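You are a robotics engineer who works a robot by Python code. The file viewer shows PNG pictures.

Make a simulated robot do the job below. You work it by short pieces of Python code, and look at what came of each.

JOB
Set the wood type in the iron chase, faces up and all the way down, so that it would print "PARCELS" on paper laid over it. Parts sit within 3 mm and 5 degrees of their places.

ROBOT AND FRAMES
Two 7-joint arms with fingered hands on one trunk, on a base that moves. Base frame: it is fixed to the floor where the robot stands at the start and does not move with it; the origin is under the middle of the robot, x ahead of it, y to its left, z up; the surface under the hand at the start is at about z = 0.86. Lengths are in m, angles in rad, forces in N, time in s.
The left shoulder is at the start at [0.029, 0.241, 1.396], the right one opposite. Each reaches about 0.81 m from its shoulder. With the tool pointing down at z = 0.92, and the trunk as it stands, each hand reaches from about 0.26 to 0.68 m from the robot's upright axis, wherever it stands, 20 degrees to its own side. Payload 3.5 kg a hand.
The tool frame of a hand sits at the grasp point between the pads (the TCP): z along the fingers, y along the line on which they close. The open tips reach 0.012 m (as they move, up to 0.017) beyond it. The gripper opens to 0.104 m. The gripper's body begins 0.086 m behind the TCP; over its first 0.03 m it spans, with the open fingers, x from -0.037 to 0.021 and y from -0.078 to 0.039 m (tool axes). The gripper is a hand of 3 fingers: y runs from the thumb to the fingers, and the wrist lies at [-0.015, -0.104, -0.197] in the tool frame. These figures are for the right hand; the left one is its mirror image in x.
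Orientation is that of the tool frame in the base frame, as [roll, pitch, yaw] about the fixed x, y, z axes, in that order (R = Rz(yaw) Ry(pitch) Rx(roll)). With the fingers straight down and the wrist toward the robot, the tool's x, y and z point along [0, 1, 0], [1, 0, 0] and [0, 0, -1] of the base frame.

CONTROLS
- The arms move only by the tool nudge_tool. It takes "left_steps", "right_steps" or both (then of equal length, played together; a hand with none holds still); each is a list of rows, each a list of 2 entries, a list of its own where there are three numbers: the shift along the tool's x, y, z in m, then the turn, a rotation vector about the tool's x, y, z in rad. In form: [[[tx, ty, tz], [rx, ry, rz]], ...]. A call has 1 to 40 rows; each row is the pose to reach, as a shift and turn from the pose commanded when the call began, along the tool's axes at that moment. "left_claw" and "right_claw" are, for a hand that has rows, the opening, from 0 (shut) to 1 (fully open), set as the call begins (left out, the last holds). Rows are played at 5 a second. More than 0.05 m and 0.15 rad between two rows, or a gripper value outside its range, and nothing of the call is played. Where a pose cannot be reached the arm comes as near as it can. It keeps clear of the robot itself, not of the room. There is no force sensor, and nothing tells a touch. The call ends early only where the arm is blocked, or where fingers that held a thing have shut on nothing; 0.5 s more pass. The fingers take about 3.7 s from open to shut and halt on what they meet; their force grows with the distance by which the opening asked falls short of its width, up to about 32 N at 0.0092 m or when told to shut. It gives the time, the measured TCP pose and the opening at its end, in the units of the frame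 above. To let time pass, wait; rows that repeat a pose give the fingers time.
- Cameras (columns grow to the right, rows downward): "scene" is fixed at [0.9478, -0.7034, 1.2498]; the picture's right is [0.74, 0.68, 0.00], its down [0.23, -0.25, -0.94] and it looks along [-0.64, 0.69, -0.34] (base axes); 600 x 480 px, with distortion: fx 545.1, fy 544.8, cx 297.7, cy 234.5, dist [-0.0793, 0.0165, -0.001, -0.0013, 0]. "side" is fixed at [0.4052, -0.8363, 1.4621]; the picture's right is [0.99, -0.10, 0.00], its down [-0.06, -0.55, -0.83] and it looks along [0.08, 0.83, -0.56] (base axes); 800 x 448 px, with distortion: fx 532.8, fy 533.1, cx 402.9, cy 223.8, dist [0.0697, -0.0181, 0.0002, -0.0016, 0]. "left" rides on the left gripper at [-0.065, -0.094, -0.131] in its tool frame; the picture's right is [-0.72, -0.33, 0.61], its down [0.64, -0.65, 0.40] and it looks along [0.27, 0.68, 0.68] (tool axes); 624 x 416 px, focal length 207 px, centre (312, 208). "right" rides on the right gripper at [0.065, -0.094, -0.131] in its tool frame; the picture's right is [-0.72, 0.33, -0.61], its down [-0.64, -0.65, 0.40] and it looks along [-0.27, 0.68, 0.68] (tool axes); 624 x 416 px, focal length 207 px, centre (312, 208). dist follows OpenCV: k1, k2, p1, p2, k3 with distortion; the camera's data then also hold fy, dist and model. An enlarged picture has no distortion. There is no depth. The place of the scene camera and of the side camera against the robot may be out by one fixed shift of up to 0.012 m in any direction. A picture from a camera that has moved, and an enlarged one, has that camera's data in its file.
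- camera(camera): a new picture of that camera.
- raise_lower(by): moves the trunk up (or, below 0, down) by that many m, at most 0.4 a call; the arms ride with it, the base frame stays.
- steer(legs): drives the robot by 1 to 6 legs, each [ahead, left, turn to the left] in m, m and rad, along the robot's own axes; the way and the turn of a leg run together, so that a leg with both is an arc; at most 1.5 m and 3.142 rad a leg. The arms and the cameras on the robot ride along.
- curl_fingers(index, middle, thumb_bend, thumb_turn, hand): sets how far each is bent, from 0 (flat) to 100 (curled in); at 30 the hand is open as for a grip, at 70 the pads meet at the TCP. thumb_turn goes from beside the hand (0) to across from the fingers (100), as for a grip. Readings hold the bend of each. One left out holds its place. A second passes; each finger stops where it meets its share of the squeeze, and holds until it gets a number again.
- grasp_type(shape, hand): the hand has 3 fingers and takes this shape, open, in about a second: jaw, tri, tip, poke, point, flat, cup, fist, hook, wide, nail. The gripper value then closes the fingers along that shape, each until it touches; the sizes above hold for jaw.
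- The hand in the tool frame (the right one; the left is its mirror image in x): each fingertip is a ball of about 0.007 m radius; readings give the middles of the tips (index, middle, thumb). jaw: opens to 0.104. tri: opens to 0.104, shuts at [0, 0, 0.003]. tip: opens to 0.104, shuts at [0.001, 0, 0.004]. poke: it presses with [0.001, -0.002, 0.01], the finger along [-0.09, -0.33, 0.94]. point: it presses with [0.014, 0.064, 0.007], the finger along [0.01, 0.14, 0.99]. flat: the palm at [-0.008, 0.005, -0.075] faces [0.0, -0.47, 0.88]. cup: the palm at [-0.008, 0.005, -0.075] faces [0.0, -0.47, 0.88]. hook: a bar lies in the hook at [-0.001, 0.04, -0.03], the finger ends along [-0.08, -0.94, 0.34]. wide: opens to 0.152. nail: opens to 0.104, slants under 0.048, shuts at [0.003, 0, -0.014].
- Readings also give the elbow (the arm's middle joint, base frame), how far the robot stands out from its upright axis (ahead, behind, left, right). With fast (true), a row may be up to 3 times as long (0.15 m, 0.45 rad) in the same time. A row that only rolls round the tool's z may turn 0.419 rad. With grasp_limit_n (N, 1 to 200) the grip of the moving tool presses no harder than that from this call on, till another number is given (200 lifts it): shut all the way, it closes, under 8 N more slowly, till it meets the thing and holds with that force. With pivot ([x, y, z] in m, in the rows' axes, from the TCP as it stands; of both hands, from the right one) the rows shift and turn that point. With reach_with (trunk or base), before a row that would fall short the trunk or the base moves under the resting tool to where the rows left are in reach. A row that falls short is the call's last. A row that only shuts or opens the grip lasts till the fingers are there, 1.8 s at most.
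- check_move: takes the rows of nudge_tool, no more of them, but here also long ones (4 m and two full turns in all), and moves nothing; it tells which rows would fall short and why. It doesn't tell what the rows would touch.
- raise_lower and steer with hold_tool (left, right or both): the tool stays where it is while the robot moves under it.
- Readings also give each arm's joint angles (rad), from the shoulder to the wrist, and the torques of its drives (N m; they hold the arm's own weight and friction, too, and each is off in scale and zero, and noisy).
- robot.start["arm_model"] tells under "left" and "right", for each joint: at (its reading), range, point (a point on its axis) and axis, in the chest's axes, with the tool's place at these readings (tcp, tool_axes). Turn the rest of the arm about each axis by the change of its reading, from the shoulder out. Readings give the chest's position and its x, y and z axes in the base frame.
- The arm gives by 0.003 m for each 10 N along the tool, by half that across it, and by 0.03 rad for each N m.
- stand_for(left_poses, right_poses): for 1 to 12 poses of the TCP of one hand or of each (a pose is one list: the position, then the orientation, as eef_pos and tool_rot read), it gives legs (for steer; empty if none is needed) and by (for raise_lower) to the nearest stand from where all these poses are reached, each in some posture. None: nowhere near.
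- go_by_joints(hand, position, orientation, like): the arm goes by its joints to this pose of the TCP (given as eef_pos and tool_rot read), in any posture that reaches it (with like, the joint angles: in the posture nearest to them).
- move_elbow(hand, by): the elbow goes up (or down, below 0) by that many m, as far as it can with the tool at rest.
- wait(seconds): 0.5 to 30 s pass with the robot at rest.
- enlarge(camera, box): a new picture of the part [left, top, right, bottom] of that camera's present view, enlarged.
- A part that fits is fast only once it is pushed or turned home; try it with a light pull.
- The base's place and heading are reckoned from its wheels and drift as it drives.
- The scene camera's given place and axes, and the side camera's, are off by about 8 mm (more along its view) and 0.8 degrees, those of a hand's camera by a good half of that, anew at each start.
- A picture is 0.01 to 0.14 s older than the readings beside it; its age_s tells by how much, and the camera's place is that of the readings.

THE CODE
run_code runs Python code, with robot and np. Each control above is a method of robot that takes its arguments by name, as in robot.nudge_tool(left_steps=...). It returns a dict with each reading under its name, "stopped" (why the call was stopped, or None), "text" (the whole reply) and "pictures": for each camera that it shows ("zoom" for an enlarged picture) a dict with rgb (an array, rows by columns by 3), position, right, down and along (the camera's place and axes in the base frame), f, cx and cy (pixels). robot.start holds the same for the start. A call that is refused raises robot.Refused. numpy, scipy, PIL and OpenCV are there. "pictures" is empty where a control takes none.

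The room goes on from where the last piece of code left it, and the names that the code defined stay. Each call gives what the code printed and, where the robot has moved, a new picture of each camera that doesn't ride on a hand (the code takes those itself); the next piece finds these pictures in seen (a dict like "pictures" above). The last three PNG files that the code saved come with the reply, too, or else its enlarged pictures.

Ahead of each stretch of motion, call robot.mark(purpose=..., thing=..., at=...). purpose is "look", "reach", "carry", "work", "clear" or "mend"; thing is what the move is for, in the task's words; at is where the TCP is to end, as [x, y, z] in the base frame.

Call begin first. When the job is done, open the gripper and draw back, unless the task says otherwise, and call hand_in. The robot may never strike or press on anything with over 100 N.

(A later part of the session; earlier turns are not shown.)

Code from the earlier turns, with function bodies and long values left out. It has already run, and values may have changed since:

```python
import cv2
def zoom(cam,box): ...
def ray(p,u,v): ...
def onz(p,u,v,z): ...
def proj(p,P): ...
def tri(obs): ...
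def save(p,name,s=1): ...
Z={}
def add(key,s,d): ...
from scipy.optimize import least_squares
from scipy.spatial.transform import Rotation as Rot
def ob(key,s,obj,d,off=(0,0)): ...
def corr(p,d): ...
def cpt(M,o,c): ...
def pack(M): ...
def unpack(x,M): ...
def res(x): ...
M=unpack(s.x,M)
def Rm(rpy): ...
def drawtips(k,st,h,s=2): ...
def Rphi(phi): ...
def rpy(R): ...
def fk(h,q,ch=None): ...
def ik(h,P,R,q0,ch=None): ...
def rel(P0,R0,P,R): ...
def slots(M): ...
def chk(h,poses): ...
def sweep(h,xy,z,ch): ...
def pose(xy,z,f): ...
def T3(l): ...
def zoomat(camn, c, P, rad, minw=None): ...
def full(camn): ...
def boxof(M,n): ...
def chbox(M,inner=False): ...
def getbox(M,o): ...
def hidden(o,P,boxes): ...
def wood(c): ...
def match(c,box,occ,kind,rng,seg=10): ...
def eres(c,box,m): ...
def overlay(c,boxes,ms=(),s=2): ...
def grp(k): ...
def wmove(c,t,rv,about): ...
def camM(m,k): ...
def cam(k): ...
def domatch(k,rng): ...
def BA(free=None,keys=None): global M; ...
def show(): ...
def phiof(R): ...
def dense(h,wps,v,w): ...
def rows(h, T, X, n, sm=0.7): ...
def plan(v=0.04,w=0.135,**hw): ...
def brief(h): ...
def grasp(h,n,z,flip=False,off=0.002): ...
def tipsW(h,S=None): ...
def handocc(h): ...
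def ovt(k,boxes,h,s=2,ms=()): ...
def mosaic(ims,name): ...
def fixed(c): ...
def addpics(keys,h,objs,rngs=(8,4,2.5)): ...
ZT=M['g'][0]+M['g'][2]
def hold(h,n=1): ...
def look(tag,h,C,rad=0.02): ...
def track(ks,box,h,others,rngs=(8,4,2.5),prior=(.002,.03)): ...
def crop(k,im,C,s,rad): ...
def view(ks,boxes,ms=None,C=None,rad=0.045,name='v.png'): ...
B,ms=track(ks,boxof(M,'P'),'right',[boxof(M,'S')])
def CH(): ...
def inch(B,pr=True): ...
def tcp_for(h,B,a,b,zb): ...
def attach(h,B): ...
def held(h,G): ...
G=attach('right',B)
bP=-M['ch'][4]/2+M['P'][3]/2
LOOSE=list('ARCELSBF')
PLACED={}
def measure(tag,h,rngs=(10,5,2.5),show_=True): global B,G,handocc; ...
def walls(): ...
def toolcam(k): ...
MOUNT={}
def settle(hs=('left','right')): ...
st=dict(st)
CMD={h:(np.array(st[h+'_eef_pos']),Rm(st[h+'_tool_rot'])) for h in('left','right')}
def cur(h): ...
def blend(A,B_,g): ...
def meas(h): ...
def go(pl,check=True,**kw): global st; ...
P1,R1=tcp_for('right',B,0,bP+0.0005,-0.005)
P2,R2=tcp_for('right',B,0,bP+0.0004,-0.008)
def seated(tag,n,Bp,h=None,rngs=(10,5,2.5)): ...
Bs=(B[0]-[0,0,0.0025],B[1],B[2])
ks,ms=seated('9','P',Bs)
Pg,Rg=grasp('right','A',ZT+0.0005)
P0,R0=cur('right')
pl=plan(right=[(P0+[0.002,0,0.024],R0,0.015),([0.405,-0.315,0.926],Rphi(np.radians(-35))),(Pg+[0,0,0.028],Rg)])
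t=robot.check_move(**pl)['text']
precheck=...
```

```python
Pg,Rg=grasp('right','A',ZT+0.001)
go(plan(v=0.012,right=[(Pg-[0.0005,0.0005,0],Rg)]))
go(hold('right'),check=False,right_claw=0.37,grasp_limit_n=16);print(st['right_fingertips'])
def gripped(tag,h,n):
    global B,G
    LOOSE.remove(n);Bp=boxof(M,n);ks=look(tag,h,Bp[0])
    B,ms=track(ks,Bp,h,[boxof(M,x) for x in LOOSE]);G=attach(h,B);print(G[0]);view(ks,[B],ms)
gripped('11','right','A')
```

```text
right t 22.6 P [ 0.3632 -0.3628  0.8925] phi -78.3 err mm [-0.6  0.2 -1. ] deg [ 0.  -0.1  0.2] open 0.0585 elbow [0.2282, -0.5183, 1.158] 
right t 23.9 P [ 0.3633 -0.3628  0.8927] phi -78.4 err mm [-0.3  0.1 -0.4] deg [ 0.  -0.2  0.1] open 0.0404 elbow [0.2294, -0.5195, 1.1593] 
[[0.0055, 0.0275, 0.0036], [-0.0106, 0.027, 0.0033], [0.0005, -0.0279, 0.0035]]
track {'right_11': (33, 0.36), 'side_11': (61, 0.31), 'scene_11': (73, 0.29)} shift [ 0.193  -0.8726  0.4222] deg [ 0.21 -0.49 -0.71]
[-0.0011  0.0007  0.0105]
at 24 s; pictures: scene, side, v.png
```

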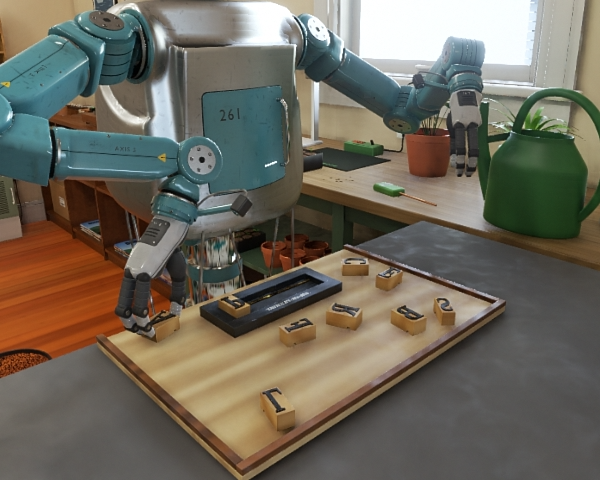

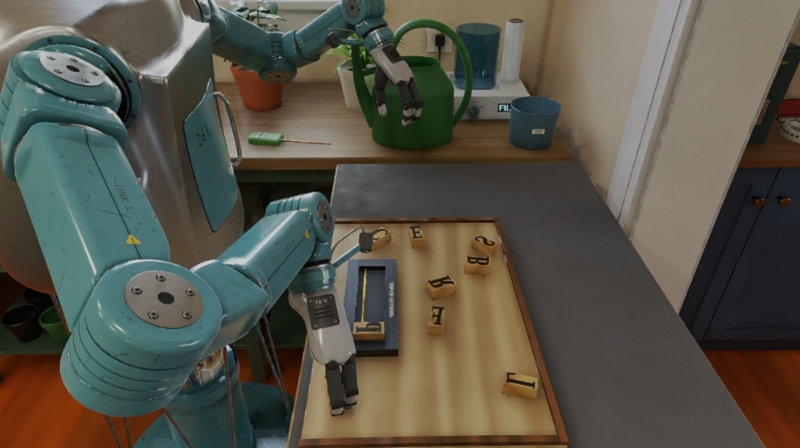

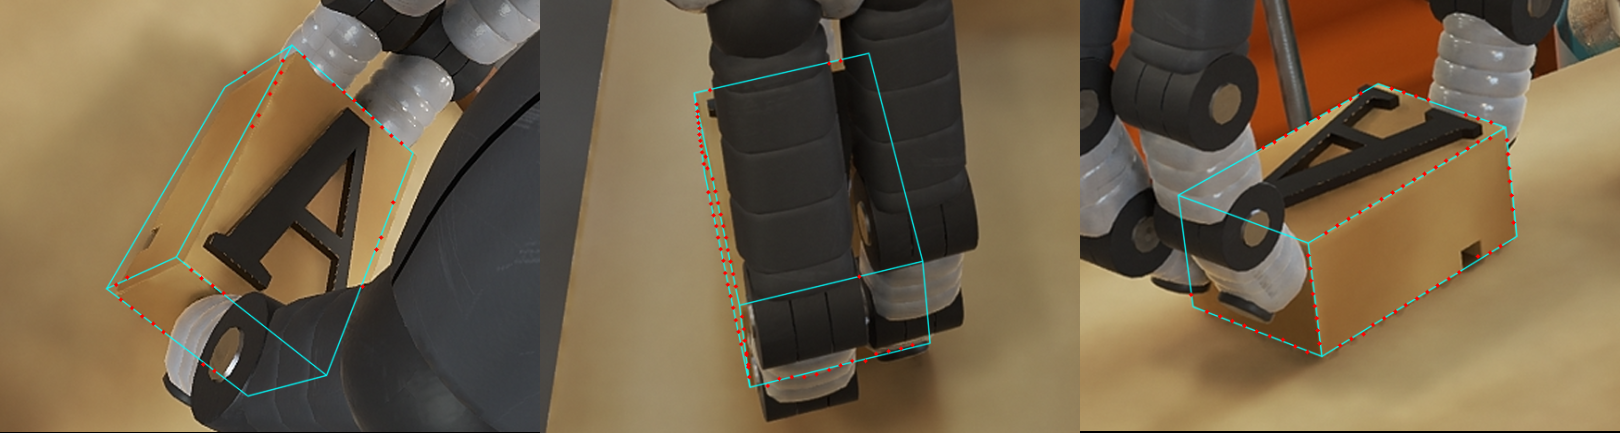

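```python
def nextb(n):
    prev='PARCELS'['PARCELS'.index(n)-1];p=inch(PLACED[prev],False);return p[1]+PLACED[prev][2][1]+M[n][3]/2
b0=nextb('A')
Pt,Rt=tcp_for('right',B,0,b0+0.003,0.0025);P0,R0=cur('right')
pl=plan(right=[(P0+[0.002,0,0.03],R0,0.018),([0.412,-0.322,0.930],Rphi(np.radians(-35))),([Pt[0]+0.002,Pt[1]+0.002,0.930],Rt,0.03),([Pt[0]+0.001,Pt[1]+0.002,0.924],Rt,0.007),(Pt,Rt,0.012)])
robot.mark(purpose='carry',thing='wood type A',at=list(map(float,tcp_for('right',B,0,b0+0.0004,-0.008)[0])))
def preview(h,pl):
    P,R=cur(h);o,Rc=CH()
    for t,r in pl[h+'_steps']:
        Pn=P+R@t;Rn=R@Rot.from_rotvec(r).as_matrix();c=Rc.T@(Pn+Rn@G[0]-o)
        print((np.array([c[0],c[1]-b0,c[2]-G[2][2]])*1e3).round(0),round(np.degrees(phiof(Rn))),end='; ')
    print()
preview('right',pl)
go(pl);print(st['right_fingertips'])
ks=measure('12','right');print('gap',inch(B,False)[1]-b0)
```

```text
[ -38. -126.  -10.] -78; [ -37. -126.    1.] -78; [ -34. -123.   12.] -75; [ -27. -117.   16.] -69; [ -20. -109.   18.] -62; [ -12. -102.   19.] -55; [ -5. -94.  20.] -47; [  2. -86.  21.] -40; [  6. -72.  22.] -32; [  6. -53.  22.] -25; [  4. -33.  22.] -17; [  3. -13.  22.] -10; [ 2.  1. 20.] -5; [ 1.  4. 13.] -4; [0. 3. 5.] -4; [-0.  3.  3.] -4; 
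right t 27.6 P [ 0.4113 -0.2384  0.9108] phi -4.0 err mm [ 0.8 -1.5  0.6] deg [-0.3  0.2 -0.4] open 0.0397 elbow [0.2486, -0.5105, 1.1713] 
[[0.0055, 0.0275, 0.0036], [-0.0106, 0.027, 0.0033], [-0.0002, -0.0302, 0.0024]]
p_right12 [-0.0017 -0.     -0.0004 -0.0007 -0.0046  0.0002] {'right_12': (24, 0.19)}
track {'right_12': (67, 0.35), 'side_12': (51, 0.41), 'scene_12': (41, 0.25)} shift [-0.7361 -1.811   0.0232] deg [-0.16 -0.03 -0.27]
in chase: a -0.25  b -46.50 (-61.48..-31.52; walls +-86.47)  bottom 2.75 mm  rot [-0.27  0.04 -0.43]
gap 0.000523130327506019
at 28 s; pictures: scene, side, v.png
```

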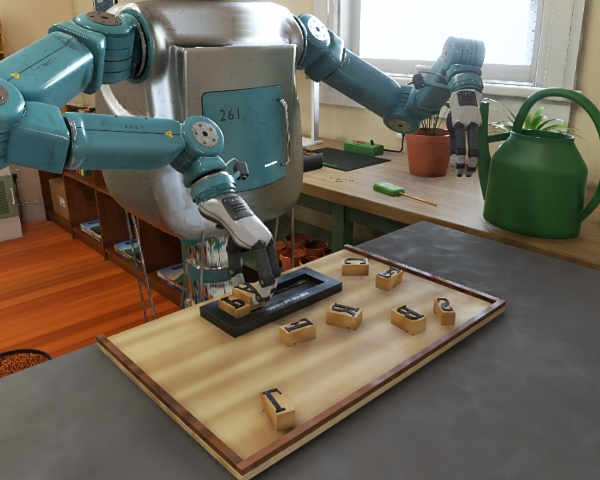

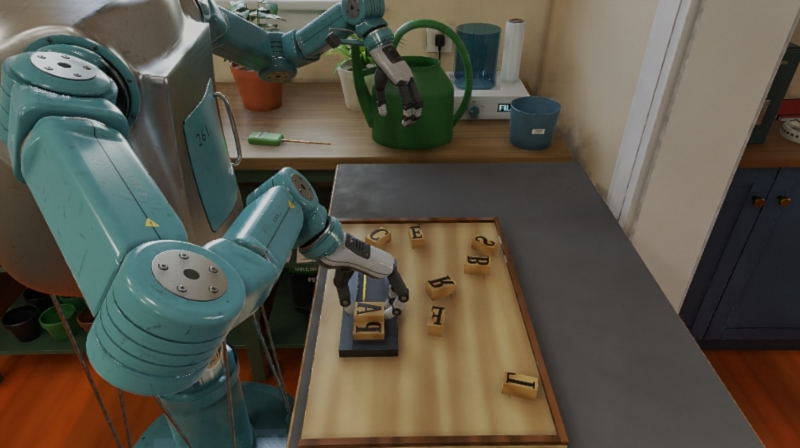

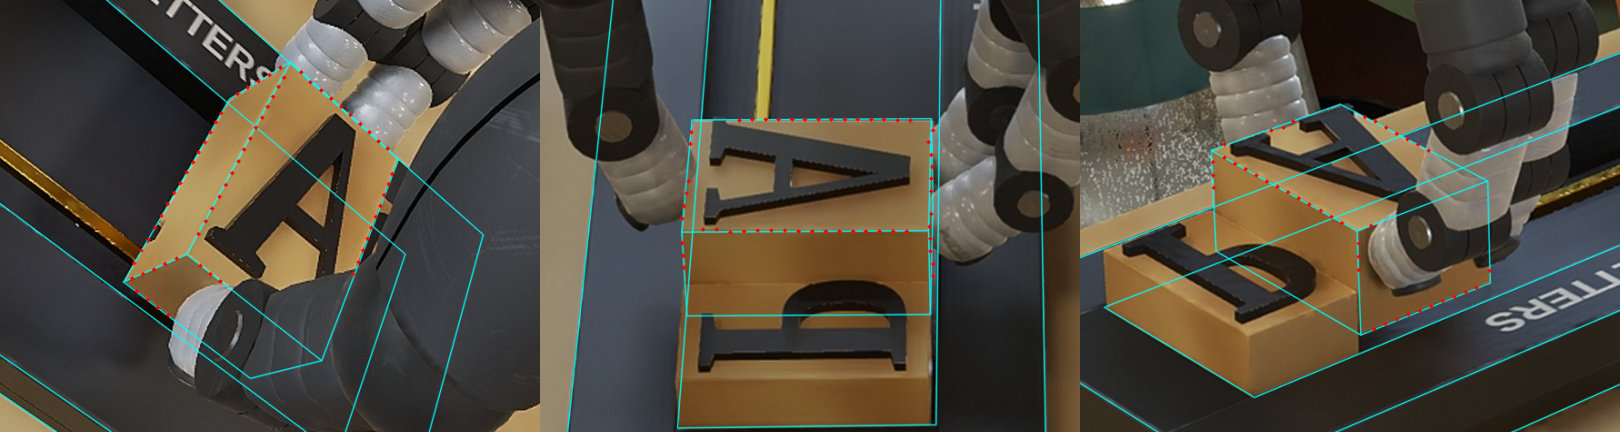

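```python
P1,R1=tcp_for('right',B,0,b0+0.0006,0.0005);P2,R2=tcp_for('right',B,0,b0+0.0003,-0.0078)
go(plan(v=0.003,w=0.04,right=[(P1,R1),(P2,R2)]));print(st['right_fingertips'])
ks=measure('13','right');print('gap',inch(B,False)[1]-b0)
```

```text
right t 29.3 P [ 0.4101 -0.2382  0.9002] phi -3.5 err mm [-0.9 -0.4  0.3] deg [-0.4  0.2 -0.2] open 0.0409 elbow [0.246, -0.5093, 1.1652] 
[[0.005, 0.027, 0.0036], [-0.0106, 0.027, 0.0033], [0.0002, -0.0287, 0.0028]]
p_right13 [-0.      0.     -0.002   0.0001 -0.0035  0.0008] {'right_13': (21, 0.19)}
track {'right_13': (64, 0.14), 'side_13': (33, 0.37), 'scene_13': (15, 0.14)} shift [ 0.5114  0.9856 -1.4198] deg [ 1.35 -0.07 -0.26]
in chase: a 0.09  b -45.92 (-60.90..-30.95; walls +-86.47)  bottom -9.11 mm  rot [ 1.19  0.1  -0.33]
gap 0.0010980548285714278
at 29 s; pictures: scene, side, v.png
```

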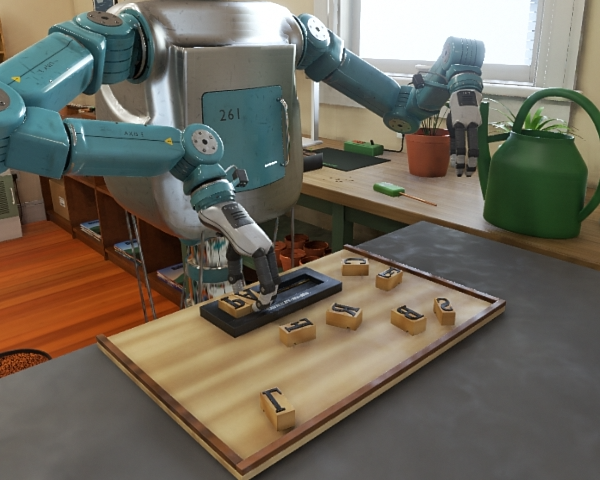

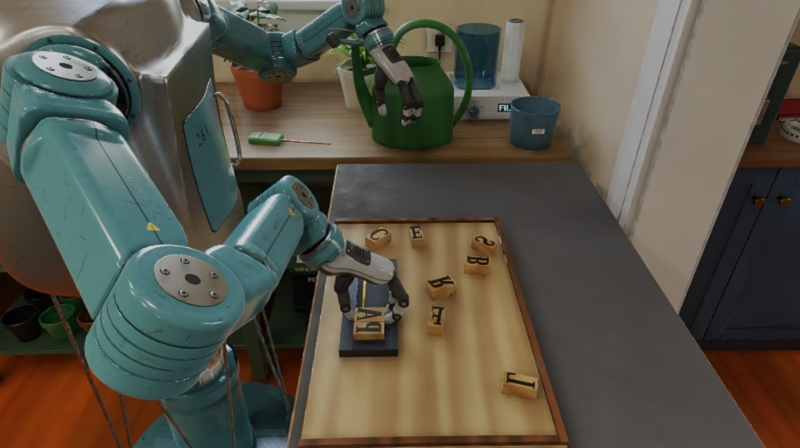

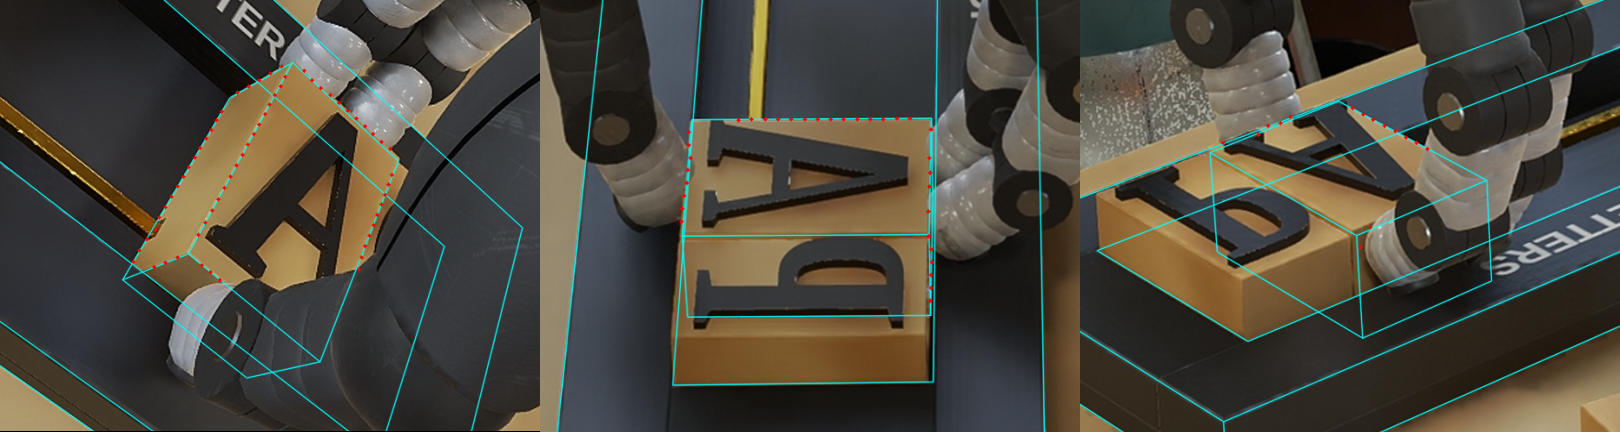

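```python
def raw(ks,C,rad=0.04,name='v.png',w=780):
    ims=[]
    for k in ks:
        c=cam(k);uv=proj(c,C)[0];r=rad*c['f']/((C-c['position'])@c['along']);f=w/(2*r)
        A=np.array([[f,0,w/2-uv[0]*f],[0,f,w*0.36-uv[1]*f]]);ims.append(cv2.warpAffine(c['rgb'],A,(w,int(w*.72)),flags=cv2.INTER_CUBIC))
    mosaic(ims,name)
raw(ks[1:],(B[0]+PLACED['P'][0])/2+[0,0,0.008])
B2,_=track(ks[1:],B,'right',walls()+[(PLACED['P'][0]-[0,0,0.003],)+PLACED['P'][1:]],(4,2.5,2),prior=(.002,.005));inch(B2)
```

```text
track {'side_13': (49, 0.28), 'scene_13': (23, 0.12)} shift [-0.4247 -0.5744  0.5764] deg [-0.72  0.13  0.11]
in chase: a -0.29  b -46.53 (-61.51..-31.55; walls +-86.47)  bottom -8.53 mm  rot [ 0.46  0.17 -0.22]
at 29 s; pictures: v.png
```

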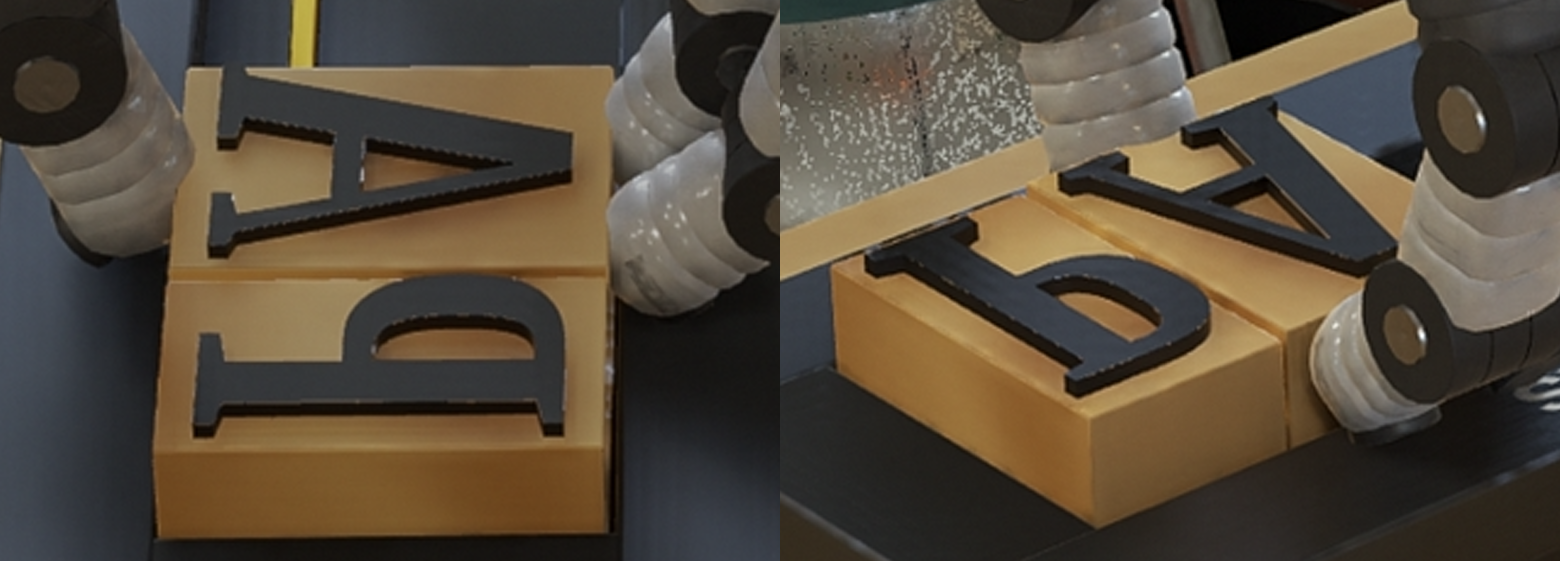

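```python
FLOOR=-0.0094
def seated(tag,n,Bp,rngs=(6,3,2)):
    ks=['side_'+tag,'scene_'+tag];o,Rc=CH();p=inch(Bp,False);Bp=(o+Rc@[p[0],p[1],FLOOR+Bp[2][2]],Rc,Bp[2])
    for k in ks: c=k.split('_')[0];Z[k]=zoomat(c,fixed(c),Bp[0],0.05)
    oth=[(v[0]-[0,0,0.003],)+v[1:] for k,v in PLACED.items() if k!=n]
    Bn,ms=track(ks,Bp,None,oth+walls(),rngs,prior=(.002,.005));inch(Bn);PLACED[n]=Bn;return ks,ms
P0,R0=cur('right')
robot.mark(purpose='clear',thing='wood type A',at=list(map(float,P0+[0,0,0.03])))
go(hold('right'),check=False,right_claw=0.56)
ks,ms=seated('14','A',B2);view(ks,[PLACED['A']],ms,name='w.png')
Pg,Rg=grasp('right','R',ZT+0.001,flip=True);P0,R0=cur('right')
b0=nextb('R');o,Rc=CH();S_=o+Rc@[0,b0,0]
def chk(h,poses):
    P0,R0=cur(h);return robot.check_move(**{h+'_steps':[rel(P0,R0,P,R) for P,R in poses]})['text']
tc=M['ch'][2]
print(chk('right',[(P0+[0.003,0,0.026],R0),(Pg+[0,0,0.035],Rg),(Pg,Rg),(Pg+[0,0,0.04],Rg),([0.47,-0.18,0.935],Rphi(np.radians(95))),([S_[0],S_[1],0.93],Rphi(tc+np.pi)),([S_[0],S_[1],0.899],Rphi(tc+np.pi))]))
```

```text
right t 30.8 P [ 0.4101 -0.2383  0.9002] phi -3.5 err mm [-0.5 -0.4  0.2] deg [-0.2  0.  -0.1] open 0.06 elbow [0.246, -0.5093, 1.1652] 
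track {'side_14': (44, 0.33), 'scene_14': (31, 0.09)} shift [-0.087  -0.3643  0.0767] deg [ 0.25  0.22 -0.24]
in chase: a -0.35  b -46.90 (-61.88..-31.92; walls +-86.47)  bottom -9.32 mm  rot [ 0.23  0.24 -0.24]
every row is in reach
right fingertips at the last pose, as now bent (base frame): [[0.377, -0.215, 0.895], [0.375, -0.198, 0.896], [0.45, -0.215, 0.896]]
at 31 s; pictures: scene, side, w.png
```

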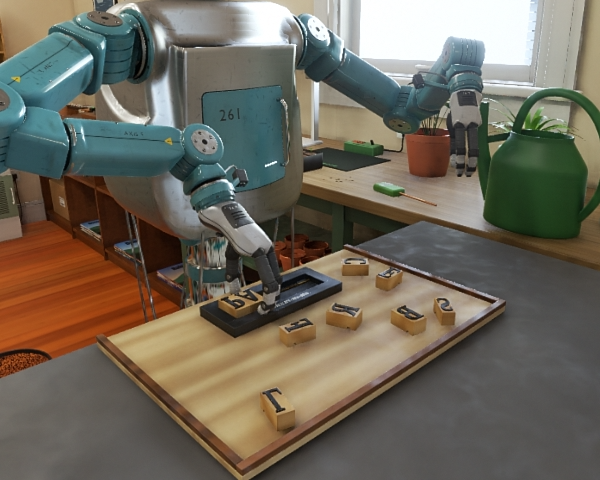

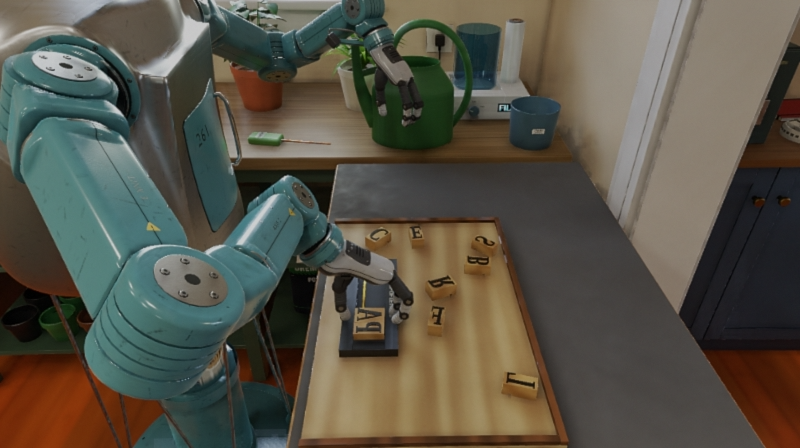

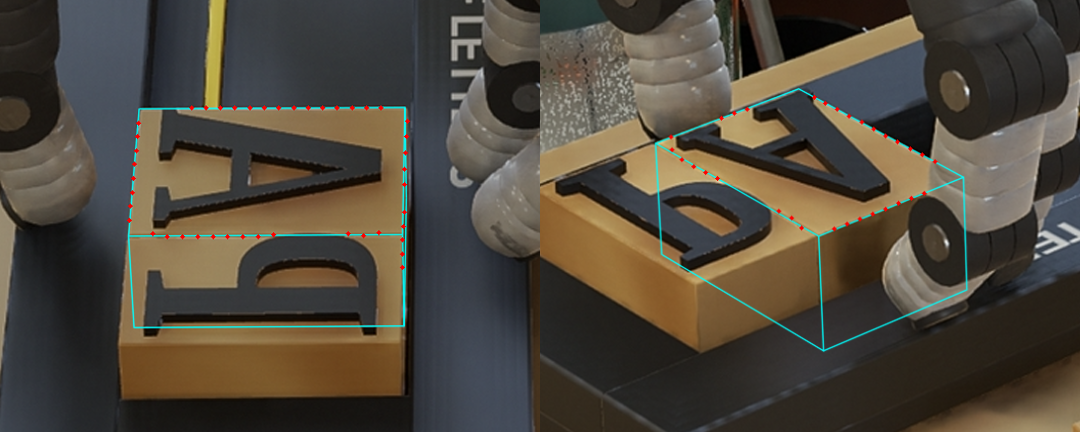

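```python
robot.mark(purpose='reach',thing='wood type R',at=list(map(float,Pg)))
go(plan(right=[(P0+[0.002,0,0.028],R0,0.015),(Pg+[-0.005,-0.003,0.036],Rg),(Pg+[0,0,0.024],Rg,0.015)]))
precheck('15','right','R')
```

```text
right t 33.0 P [ 0.533  -0.1671  0.9172] phi 17.6 err mm [ 1.2  1.9 -0.3] deg [ 0.2 -0.   0.2] open 0.0587 elbow [0.3117, -0.455, 1.1801] 
p_right15 [-0.0004 -0.0004 -0.0018 -0.0029 -0.0005 -0.0027] {'right_15': (83, 0.31)}
hand offset by camera, mm [-0.4 -1.1 -1.6]
at 33 s; pictures: scene, side, v.png
```

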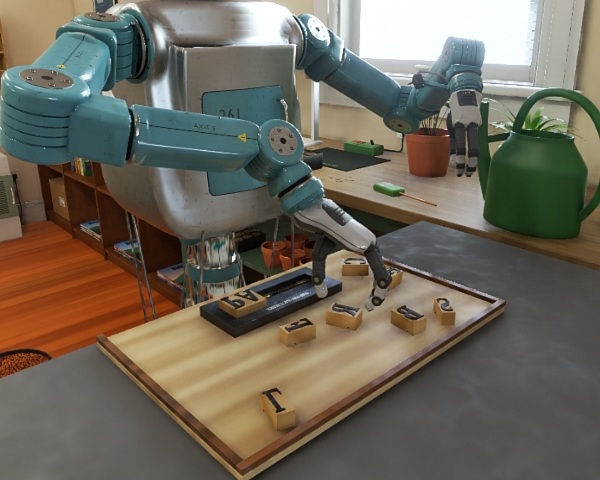

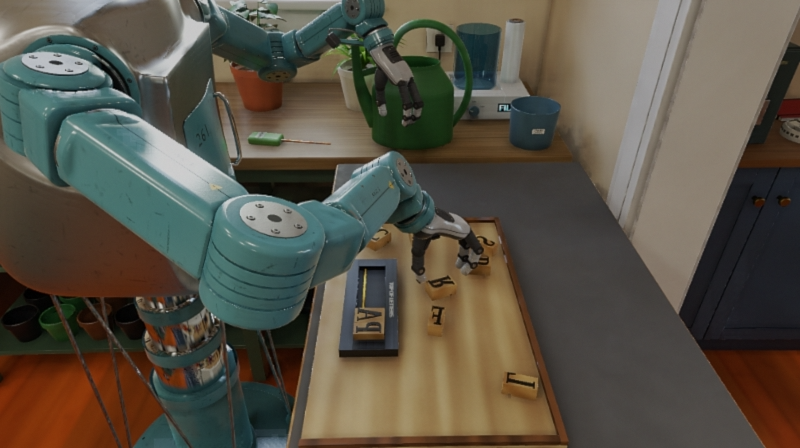

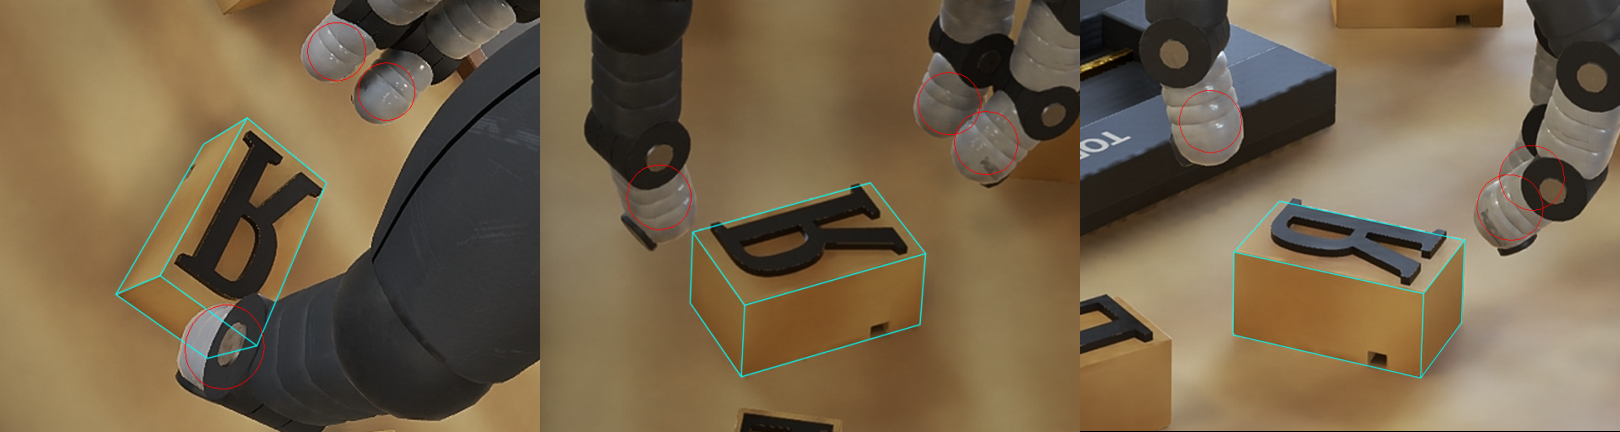

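```python
Pg,Rg=grasp('right','R',ZT+0.0013,flip=True)
go(plan(v=0.012,right=[(Pg,Rg)]))
go(hold('right'),check=False,right_claw=0.37);print(st['right_fingertips'])
gripped('16','right','R')
b0=nextb('R')
Pt,Rt=tcp_for('right',B,0,b0+0.006,0.003);P0,R0=cur('right')
pl=plan(right=[(P0+[0,0,0.035],R0,0.018),([0.47,-0.175,0.935],Rphi(np.radians(97))),(Pt+[0,0.004,0.022],Rt),(Pt,Rt,0.012)])
preview('right',pl);print(robot.check_move(**pl)['text'])
```

```text
right t 34.2 P [ 0.5317 -0.169   0.8936] phi 17.5 err mm [-0.1  0.  -0.2] deg [0.2 0.  0. ] open 0.0587 elbow [0.3145, -0.4535, 1.1736] 
right t 35.5 P [ 0.5316 -0.1689  0.8938] phi 17.5 err mm [-0.2  0.1  0.1] deg [0.1 0.  0. ] open 0.0401 elbow [0.3145, -0.4535, 1.1736] 
[[0.0058, 0.0259, 0.0043], [-0.0108, 0.0268, 0.0038], [0.0, -0.0277, 0.0032]]
track {'right_16': (68, 0.52), 'side_16': (66, 0.59), 'scene_16': (46, 0.6)} shift [ 1.2783  1.571  -0.538 ] deg [-1.03 -0.27 -0.3 ]
[-0.001   0.0018  0.0122]
[117.  53. -11.] 17; [117.  53.   1.] 18; [115.  52.  14.] 19; [111.  52.  19.] 25; [106.  51.  20.] 32; [100.  50.  21.] 40; [94. 50. 22.] 47; [88. 49. 22.] 55; [82. 48. 23.] 62; [76. 47. 23.] 70; [70. 46. 24.] 78; [64. 45. 25.] 85; [58. 44. 25.] 93; [52. 42. 25.] 100; [47. 40. 25.] 108; [42. 36. 25.] 115; [36. 33. 25.] 123; [31. 30. 25.] 130; [26. 27. 25.] 138; [21. 24. 25.] 145; [15. 20. 25.] 153; [10. 17. 25.] 160; [ 5. 14. 25.] 168; [ 1. 10. 22.] 174; [-0.  8. 14.] 176; [-0.  7.  6.] 176; [0. 6. 3.] 176; 
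every row is in reach
right fingertips at the last pose, as now bent (base frame): [[0.388, -0.212, 0.909], [0.389, -0.195, 0.909], [0.443, -0.21, 0.91]]
at 36 s; pictures: scene, side, v.png
```

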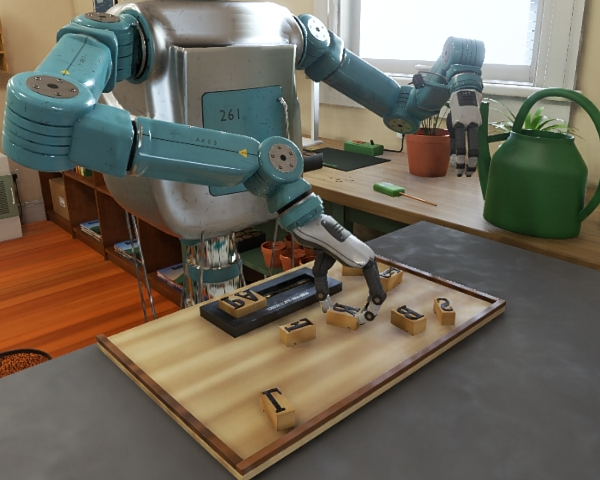

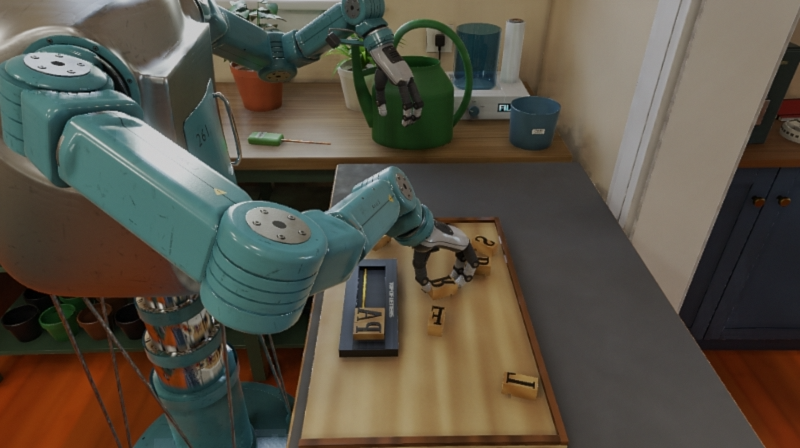

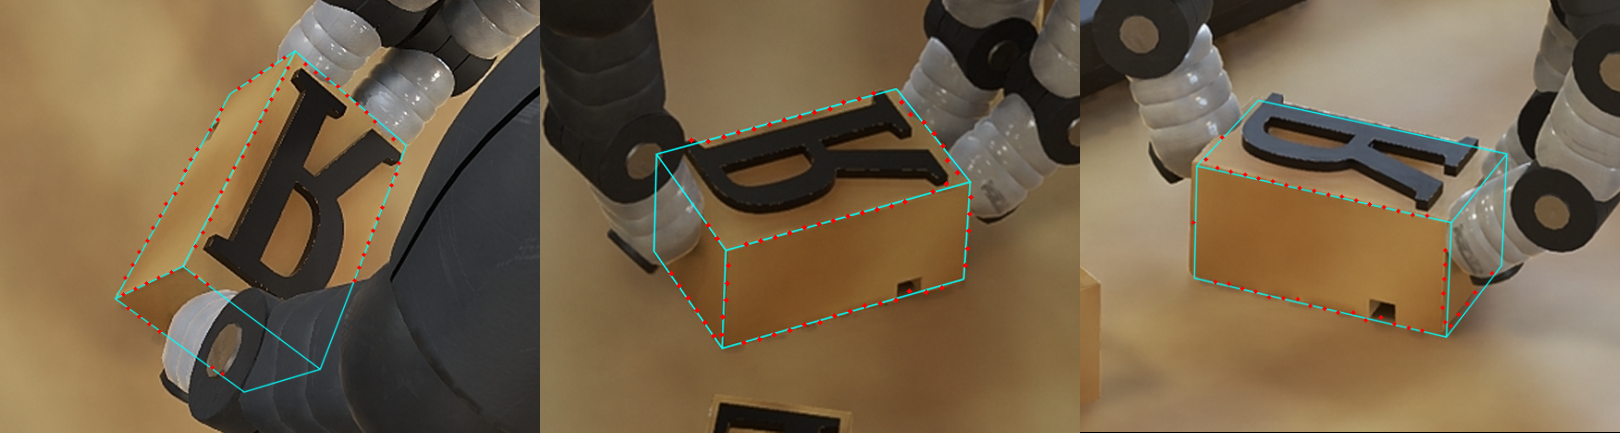

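```python
def rob(e): return np.sign(e)*np.sqrt(np.log1p(e*e))
def measure(tag,h,Bp=None,rngs=(10,5,3,2),show_=True):
    global B,G
    Bp=Bp or held(h,G);ks=look(tag,h,Bp[0]);_,c=full(h)
    kw=h+'_'+tag+'w';Z[kw]=zoomat(h,c,Bp[0],0.085);allk=ks+[kw]
    c0={k:corr(Z[k],M['cam_'+k.split('_')[0]]) for k in allk};hk=[ks[0],kw];TC=cur(h)[0]
    def cams(x): return {k:(wmove(c0[k],x[6:9],x[9:12],TC) if k in hk else c0[k]) for k in allk}
    def Bx(x): return Bp[0]+x[:3],cv2.Rodrigues(x[3:6])[0]@Bp[1],Bp[2]
    stat={**{n:boxof(M,n) for n in LOOSE},**PLACED};x=np.zeros(12);ho=handocc(h)
    low=lambda v:(v[0]-[0,0,0.0025],v[1],v[2]-[.0005,.0005,0])
    for rng in rngs:
        cs=cams(x);ms={k:match(cs[k],Bx(x),[low(v) for v in stat.values()]+walls(),'b',rng) for k in ks};sm=[]
        for k in hk:
            r_=rng if k!=kw else max(2,rng*0.6)
            for n,b in stat.items(): sm.append((k,b,match(cs[k],b,[v for q,v in stat.items() if q!=n]+walls()+ho+[Bx(x)],'b',r_)))
            for n in('ch','ci'): sm.append((k,getbox(M,n),match(cs[k],getbox(M,n),list(stat.values())+ho+[Bx(x)],n,r_)))
        sm=[s for s in sm if len(s[2])>=3]
        def f(x):
            cs=cams(x);r=[x/np.array([.002]*3+[.02]*3+[.001]*3+[.003]*3)]
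            r+=[rob(eres(cs[k],Bx(x),ms[k])/(rng/4)) for k in ks if len(ms[k])]
            r+=[0.7*rob(eres(cs[k],b,m)/(rng/4)) for k,b,m in sm]
            return np.concatenate(r)
        x=least_squares(f,x,x_scale=0.001).x
    cs=cams(x);B=Bx(x);G=attach(h,B)
    M['p_'+h+tag]=np.concatenate([cs[kw]['position']-c0[kw]['position'],x[9:12]])
    print('track',{k:(len(ms[k]),round(float(np.median(np.abs(eres(cs[k],B,ms[k])))),2)) for k in ks if len(ms[k])},'static',sum(len(s[2]) for s in sm),'shift',(x[:3]*1e3).round(1),np.degrees(x[3:6]).round(1),'hand',(x[6:9]*1e3).round(1),'G',(G[0]*1e3).round(1))
    inch(B)
    if show_: view(ks,[B,chbox(M,True)+(1,)],ms,rad=0.05)
    return ks
ks=measure('17','right',show_=False)
Pt,Rt=tcp_for('right',B,0,b0+0.006,0.0035);P0,R0=cur('right')
pl=plan(right=[(P0+[0,0,0.035],R0,0.018),([0.47,-0.175,0.935],Rphi(np.radians(97))),(Pt+[0,0.004,0.022],Rt),(Pt,Rt,0.012)])
robot.mark(purpose='carry',thing='wood type R',at=list(map(float,tcp_for('right',B,0,b0+0.0004,-0.008)[0])))
go(pl);print(st['right_fingertips'],st['right_joint angles'])
ks=measure('18','right');print('gap',inch(B,False)[1]-b0)
```

```text
track {'right_17': (67, 0.44), 'side_17': (63, 0.26), 'scene_17': (53, 0.26)} static 45 shift [ 0.  -1.4  1. ] [ 0.2  0.1 -0.1] hand [ 0.3 -1.5  0.7] G [-2.3  1.4 11.2]
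in chase: a 116.99  b 32.63 (19.26..46.00; walls +-86.47)  bottom -14.78 mm  rot [   0.08   -1.26 -158.53]
right t 41.4 P [ 0.4133 -0.2085  0.9123] phi 176.1 err mm [-1.5  0.3  0.3] deg [0.1 0.  0.1] open 0.0409 elbow [0.3548, -0.4083, 1.1936] 
[[0.0058, 0.0259, 0.0043], [-0.0108, 0.0268, 0.0038], [-0.0008, -0.0283, 0.0031]] [1.491, 0.6, -1.763, 1.573, 1.974, -1.632, -2.128]
track {'right_18': (48, 0.08), 'side_18': (47, 0.16), 'scene_18': (49, 0.38)} static 93 shift [ 2.  -1.2  0.4] [-0.8 -0.5  0.4] hand [ 0.3 -1.6 -1.1] G [-1.3 -0.7 10.8]
in chase: a 1.50  b -13.46 (-26.83..-0.09; walls +-86.47)  bottom 4.00 mm  rot [-0.65 -0.53  0.43]
gap 0.005094847137196098
at 41 s; pictures: scene, side, v.png
```

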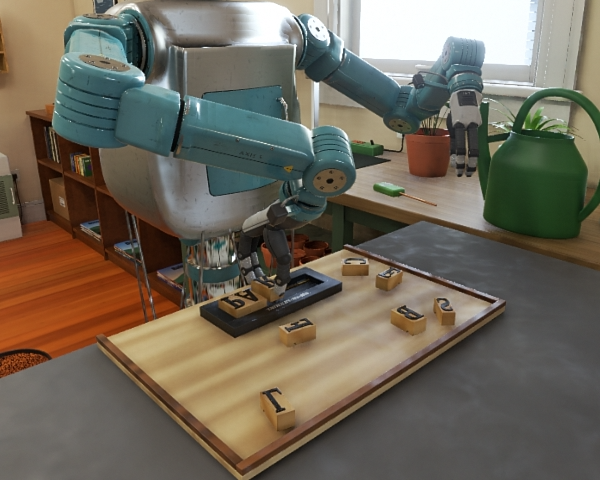

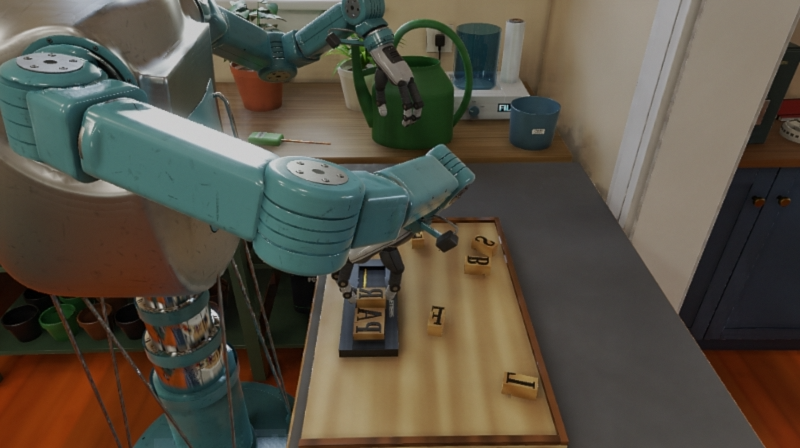

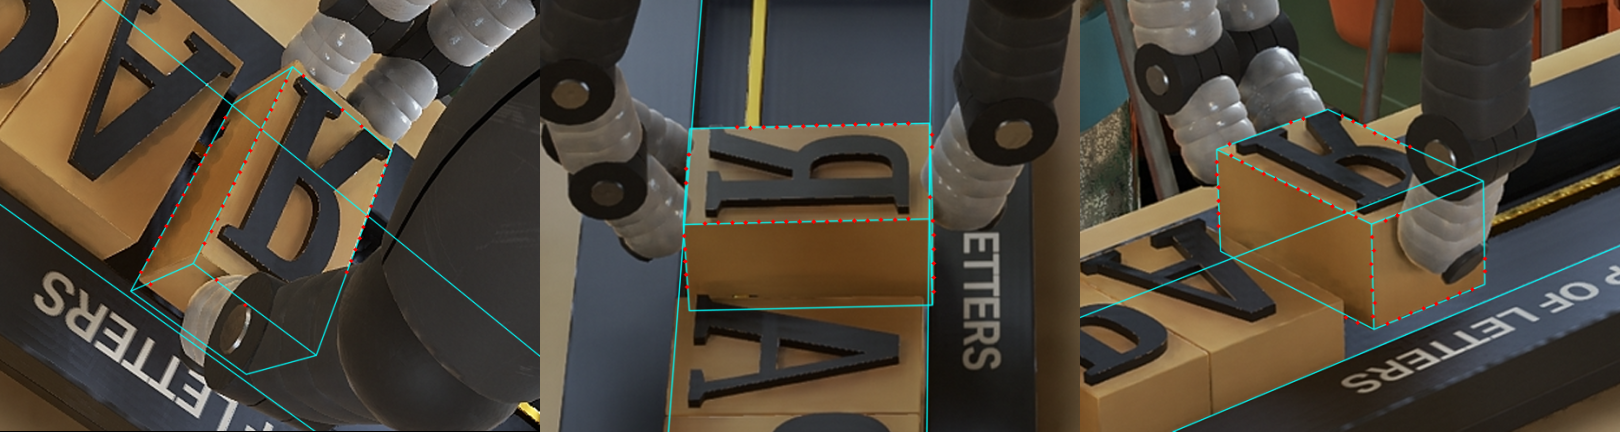

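```python
P1,R1=tcp_for('right',B,0,b0+0.002,0.0012);P2,R2=tcp_for('right',B,0,b0+0.001,-0.0035)
go(plan(v=0.003,w=0.04,right=[(P1,R1),(P2,R2)]));print(st['right_fingertips'])
ks=measure('19','right');print('gap',inch(B,False)[1]-b0)
```

```text
right t 42.9 P [ 0.4128 -0.211   0.9073] phi 175.7 err mm [0.3 1.8 2.7] deg [-0.2 -0.3  0.1] open 0.0408 elbow [0.3496, -0.4109, 1.1872] 
[[0.0058, 0.0259, 0.0043], [-0.0108, 0.0268, 0.0038], [-0.0003, -0.0278, 0.0019]]
track {'right_19': (51, 0.34), 'side_19': (51, 0.17), 'scene_19': (44, 0.26)} static 92 shift [1.2 1.1 2.1] [ 0.2 -3.4  0.1] hand [ 1.6 -1.7 -0.7] G [-2.4 -1.8  8.7]
in chase: a 1.17  b -15.69 (-29.06..-2.32; walls +-86.47)  bottom -0.31 mm  rot [ 0.41 -3.49  0.16]
gap 0.002865826926794199
at 43 s; pictures: scene, side, v.png
```

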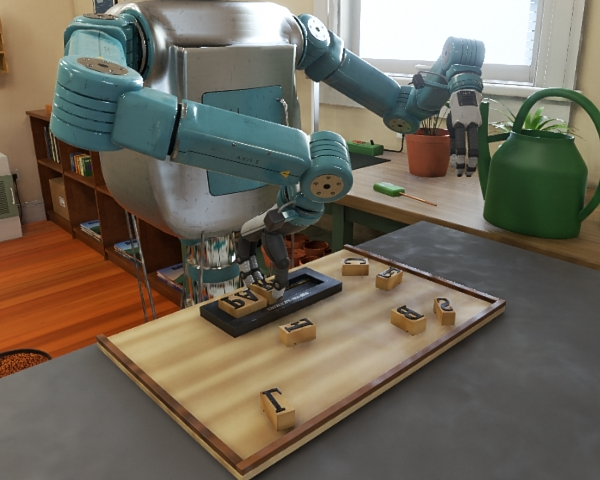

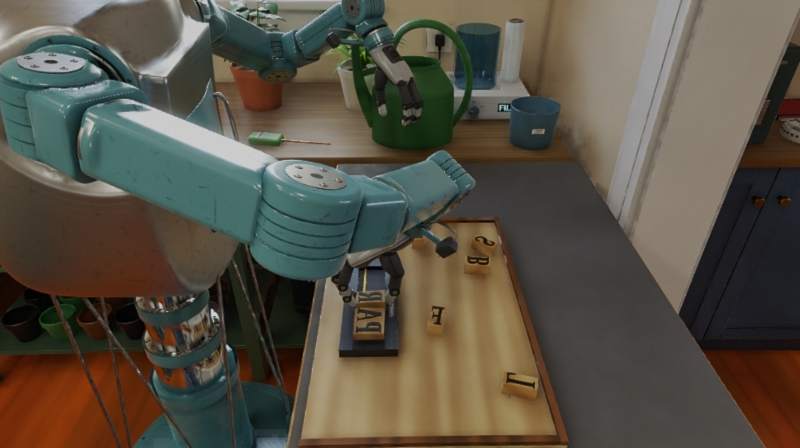

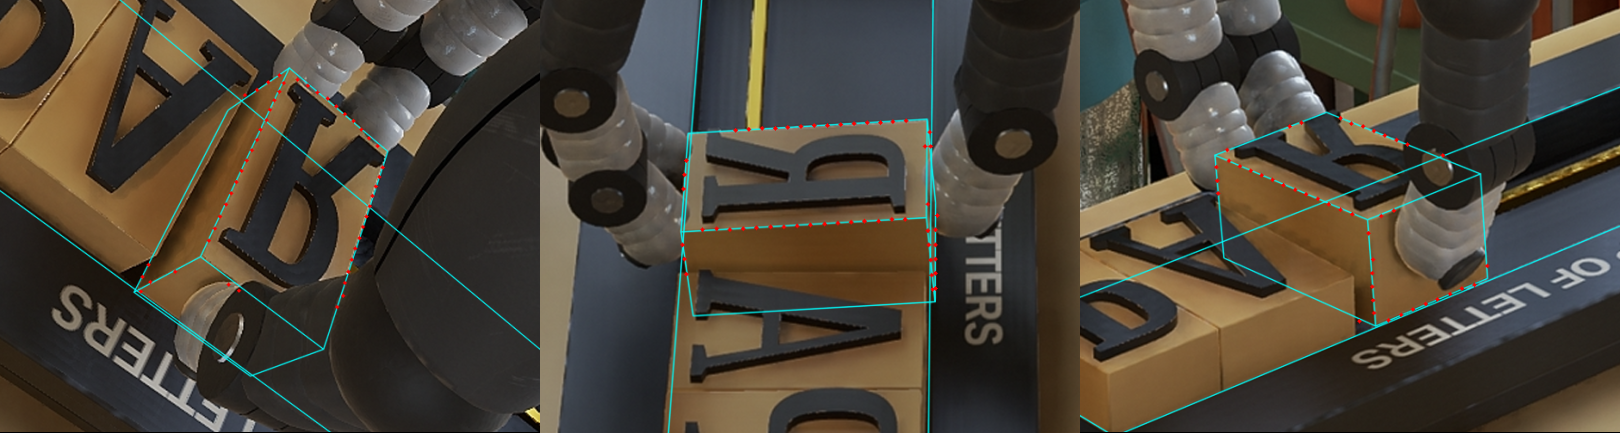

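```python
o,Rc=CH();P0,R0=cur('right')
P1=P0+Rc@[-0.0003,0,0.0035];P2=P0+Rc@[-0.0012,0,0.004]
robot.mark(purpose='mend',thing='wood type R',at=list(map(float,P2)))
go(plan(v=0.003,w=0.04,right=[(P1,R0),(P2,R0)]));print(st['right_fingertips'])
ks=measure('20','right',Bp=(B[0]+[-0.001,-0.001,0.001],Rot.from_rotvec([0,0.03,0]).as_matrix()@B[1],B[2]));print('gap',inch(B,False)[1]-b0)
```

```text
right t 44.2 P [ 0.4132 -0.2113  0.9093] phi 175.7 err mm [ 1.7  0.7 -0.4] deg [-0.2 -0.   0. ] open 0.0407 elbow [0.3492, -0.4116, 1.1897] 
[[0.0058, 0.0259, 0.0043], [-0.0108, 0.0268, 0.0038], [-0.0007, -0.0292, 0.0031]]
track {'right_20': (55, 0.27), 'side_20': (52, 0.21), 'scene_20': (47, 0.39)} static 195 shift [0.8 0.9 0.4] [-0.   0.2 -0.9] hand [ 1.9 -1.6 -1.2] G [-1.9 -2.1 11.1]
in chase: a 0.97  b -15.84 (-29.21..-2.47; walls +-86.47)  bottom 1.09 mm  rot [ 0.23 -1.55 -0.74]
gap 0.0027136016630773738
at 44 s; pictures: scene, side, v.png
```

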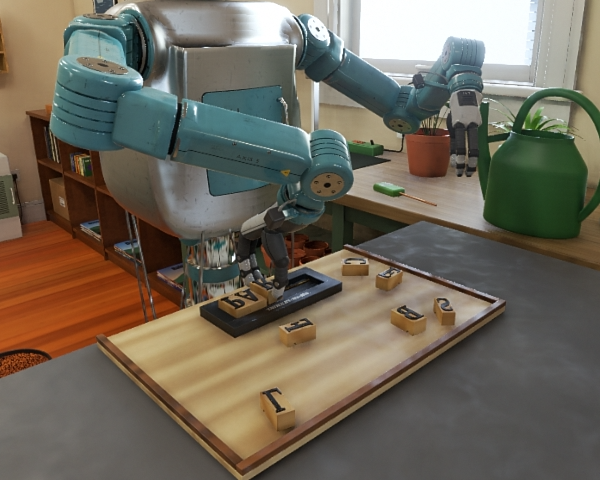

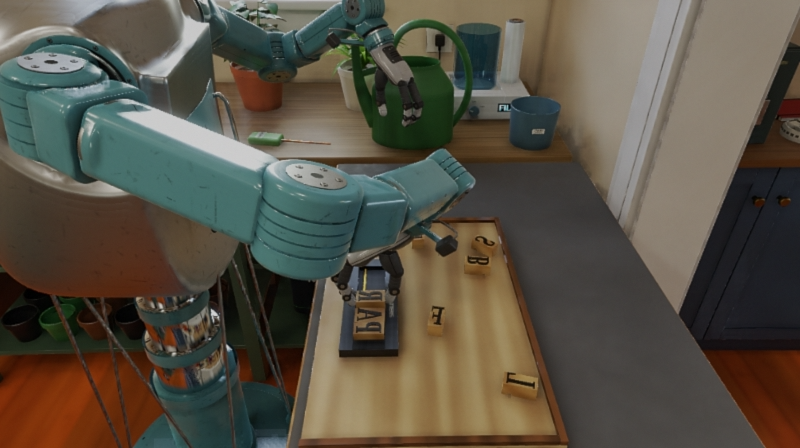

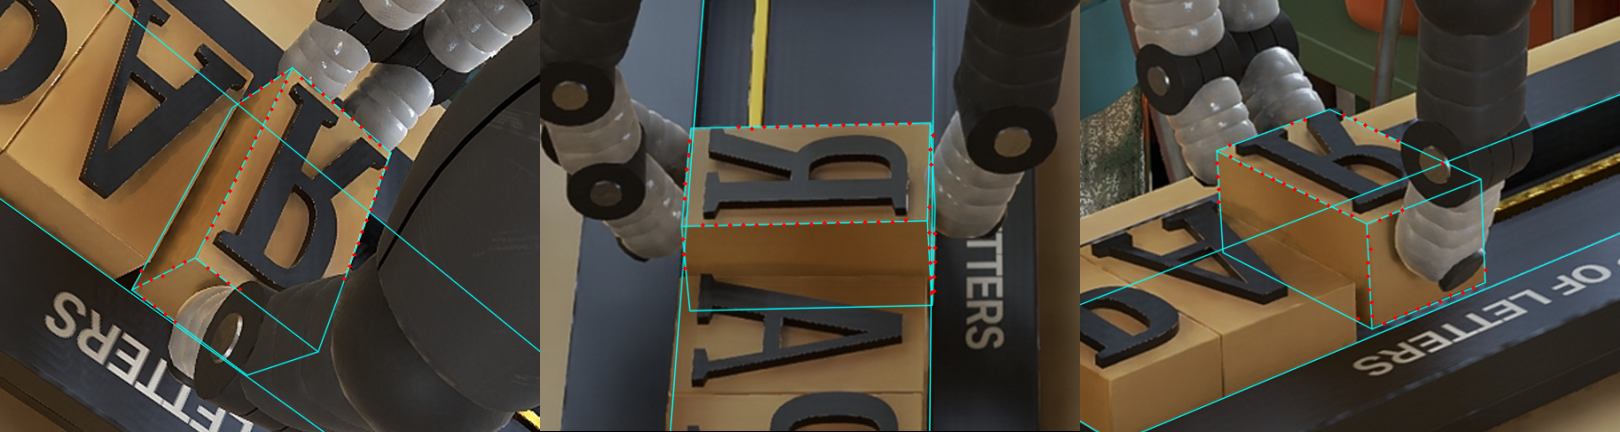

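```python
P1,R1=tcp_for('right',B,-0.0002,b0+0.0015,0.001)
robot.mark(purpose='carry',thing='wood type R',at=list(map(float,tcp_for('right',B,0,b0+0.0004,-0.008)[0])))
go(plan(v=0.003,w=0.04,right=[(P1,R1)]));print(st['right_fingertips'])
ks=measure('21','right');print('gap',inch(B,False)[1]-b0)
```

```text
right t 45.2 P [ 0.4105 -0.2138  0.9082] phi 176.3 err mm [-0.7 -1.  -1.3] deg [ 0.   0.  -0.1] open 0.0407 elbow [0.3515, -0.408, 1.1855] 
[[0.0058, 0.0259, 0.0043], [-0.0108, 0.0268, 0.0038], [-0.0007, -0.0292, 0.0031]]
track {'right_21': (35, 0.28), 'side_21': (50, 0.16), 'scene_21': (46, 0.22)} static 116 shift [ 0.1 -0.1 -0.8] [ 0.9 -0.9  0.1] hand [-2.2 -0.7 -1.4] G [-1.8 -2.2 11.9]
in chase: a -0.38  b -17.59 (-30.96..-4.22; walls +-86.47)  bottom -0.33 mm  rot [ 0.96 -0.79  0.1 ]
gap 0.0009627650983307229
at 45 s; pictures: scene, side, v.png
```

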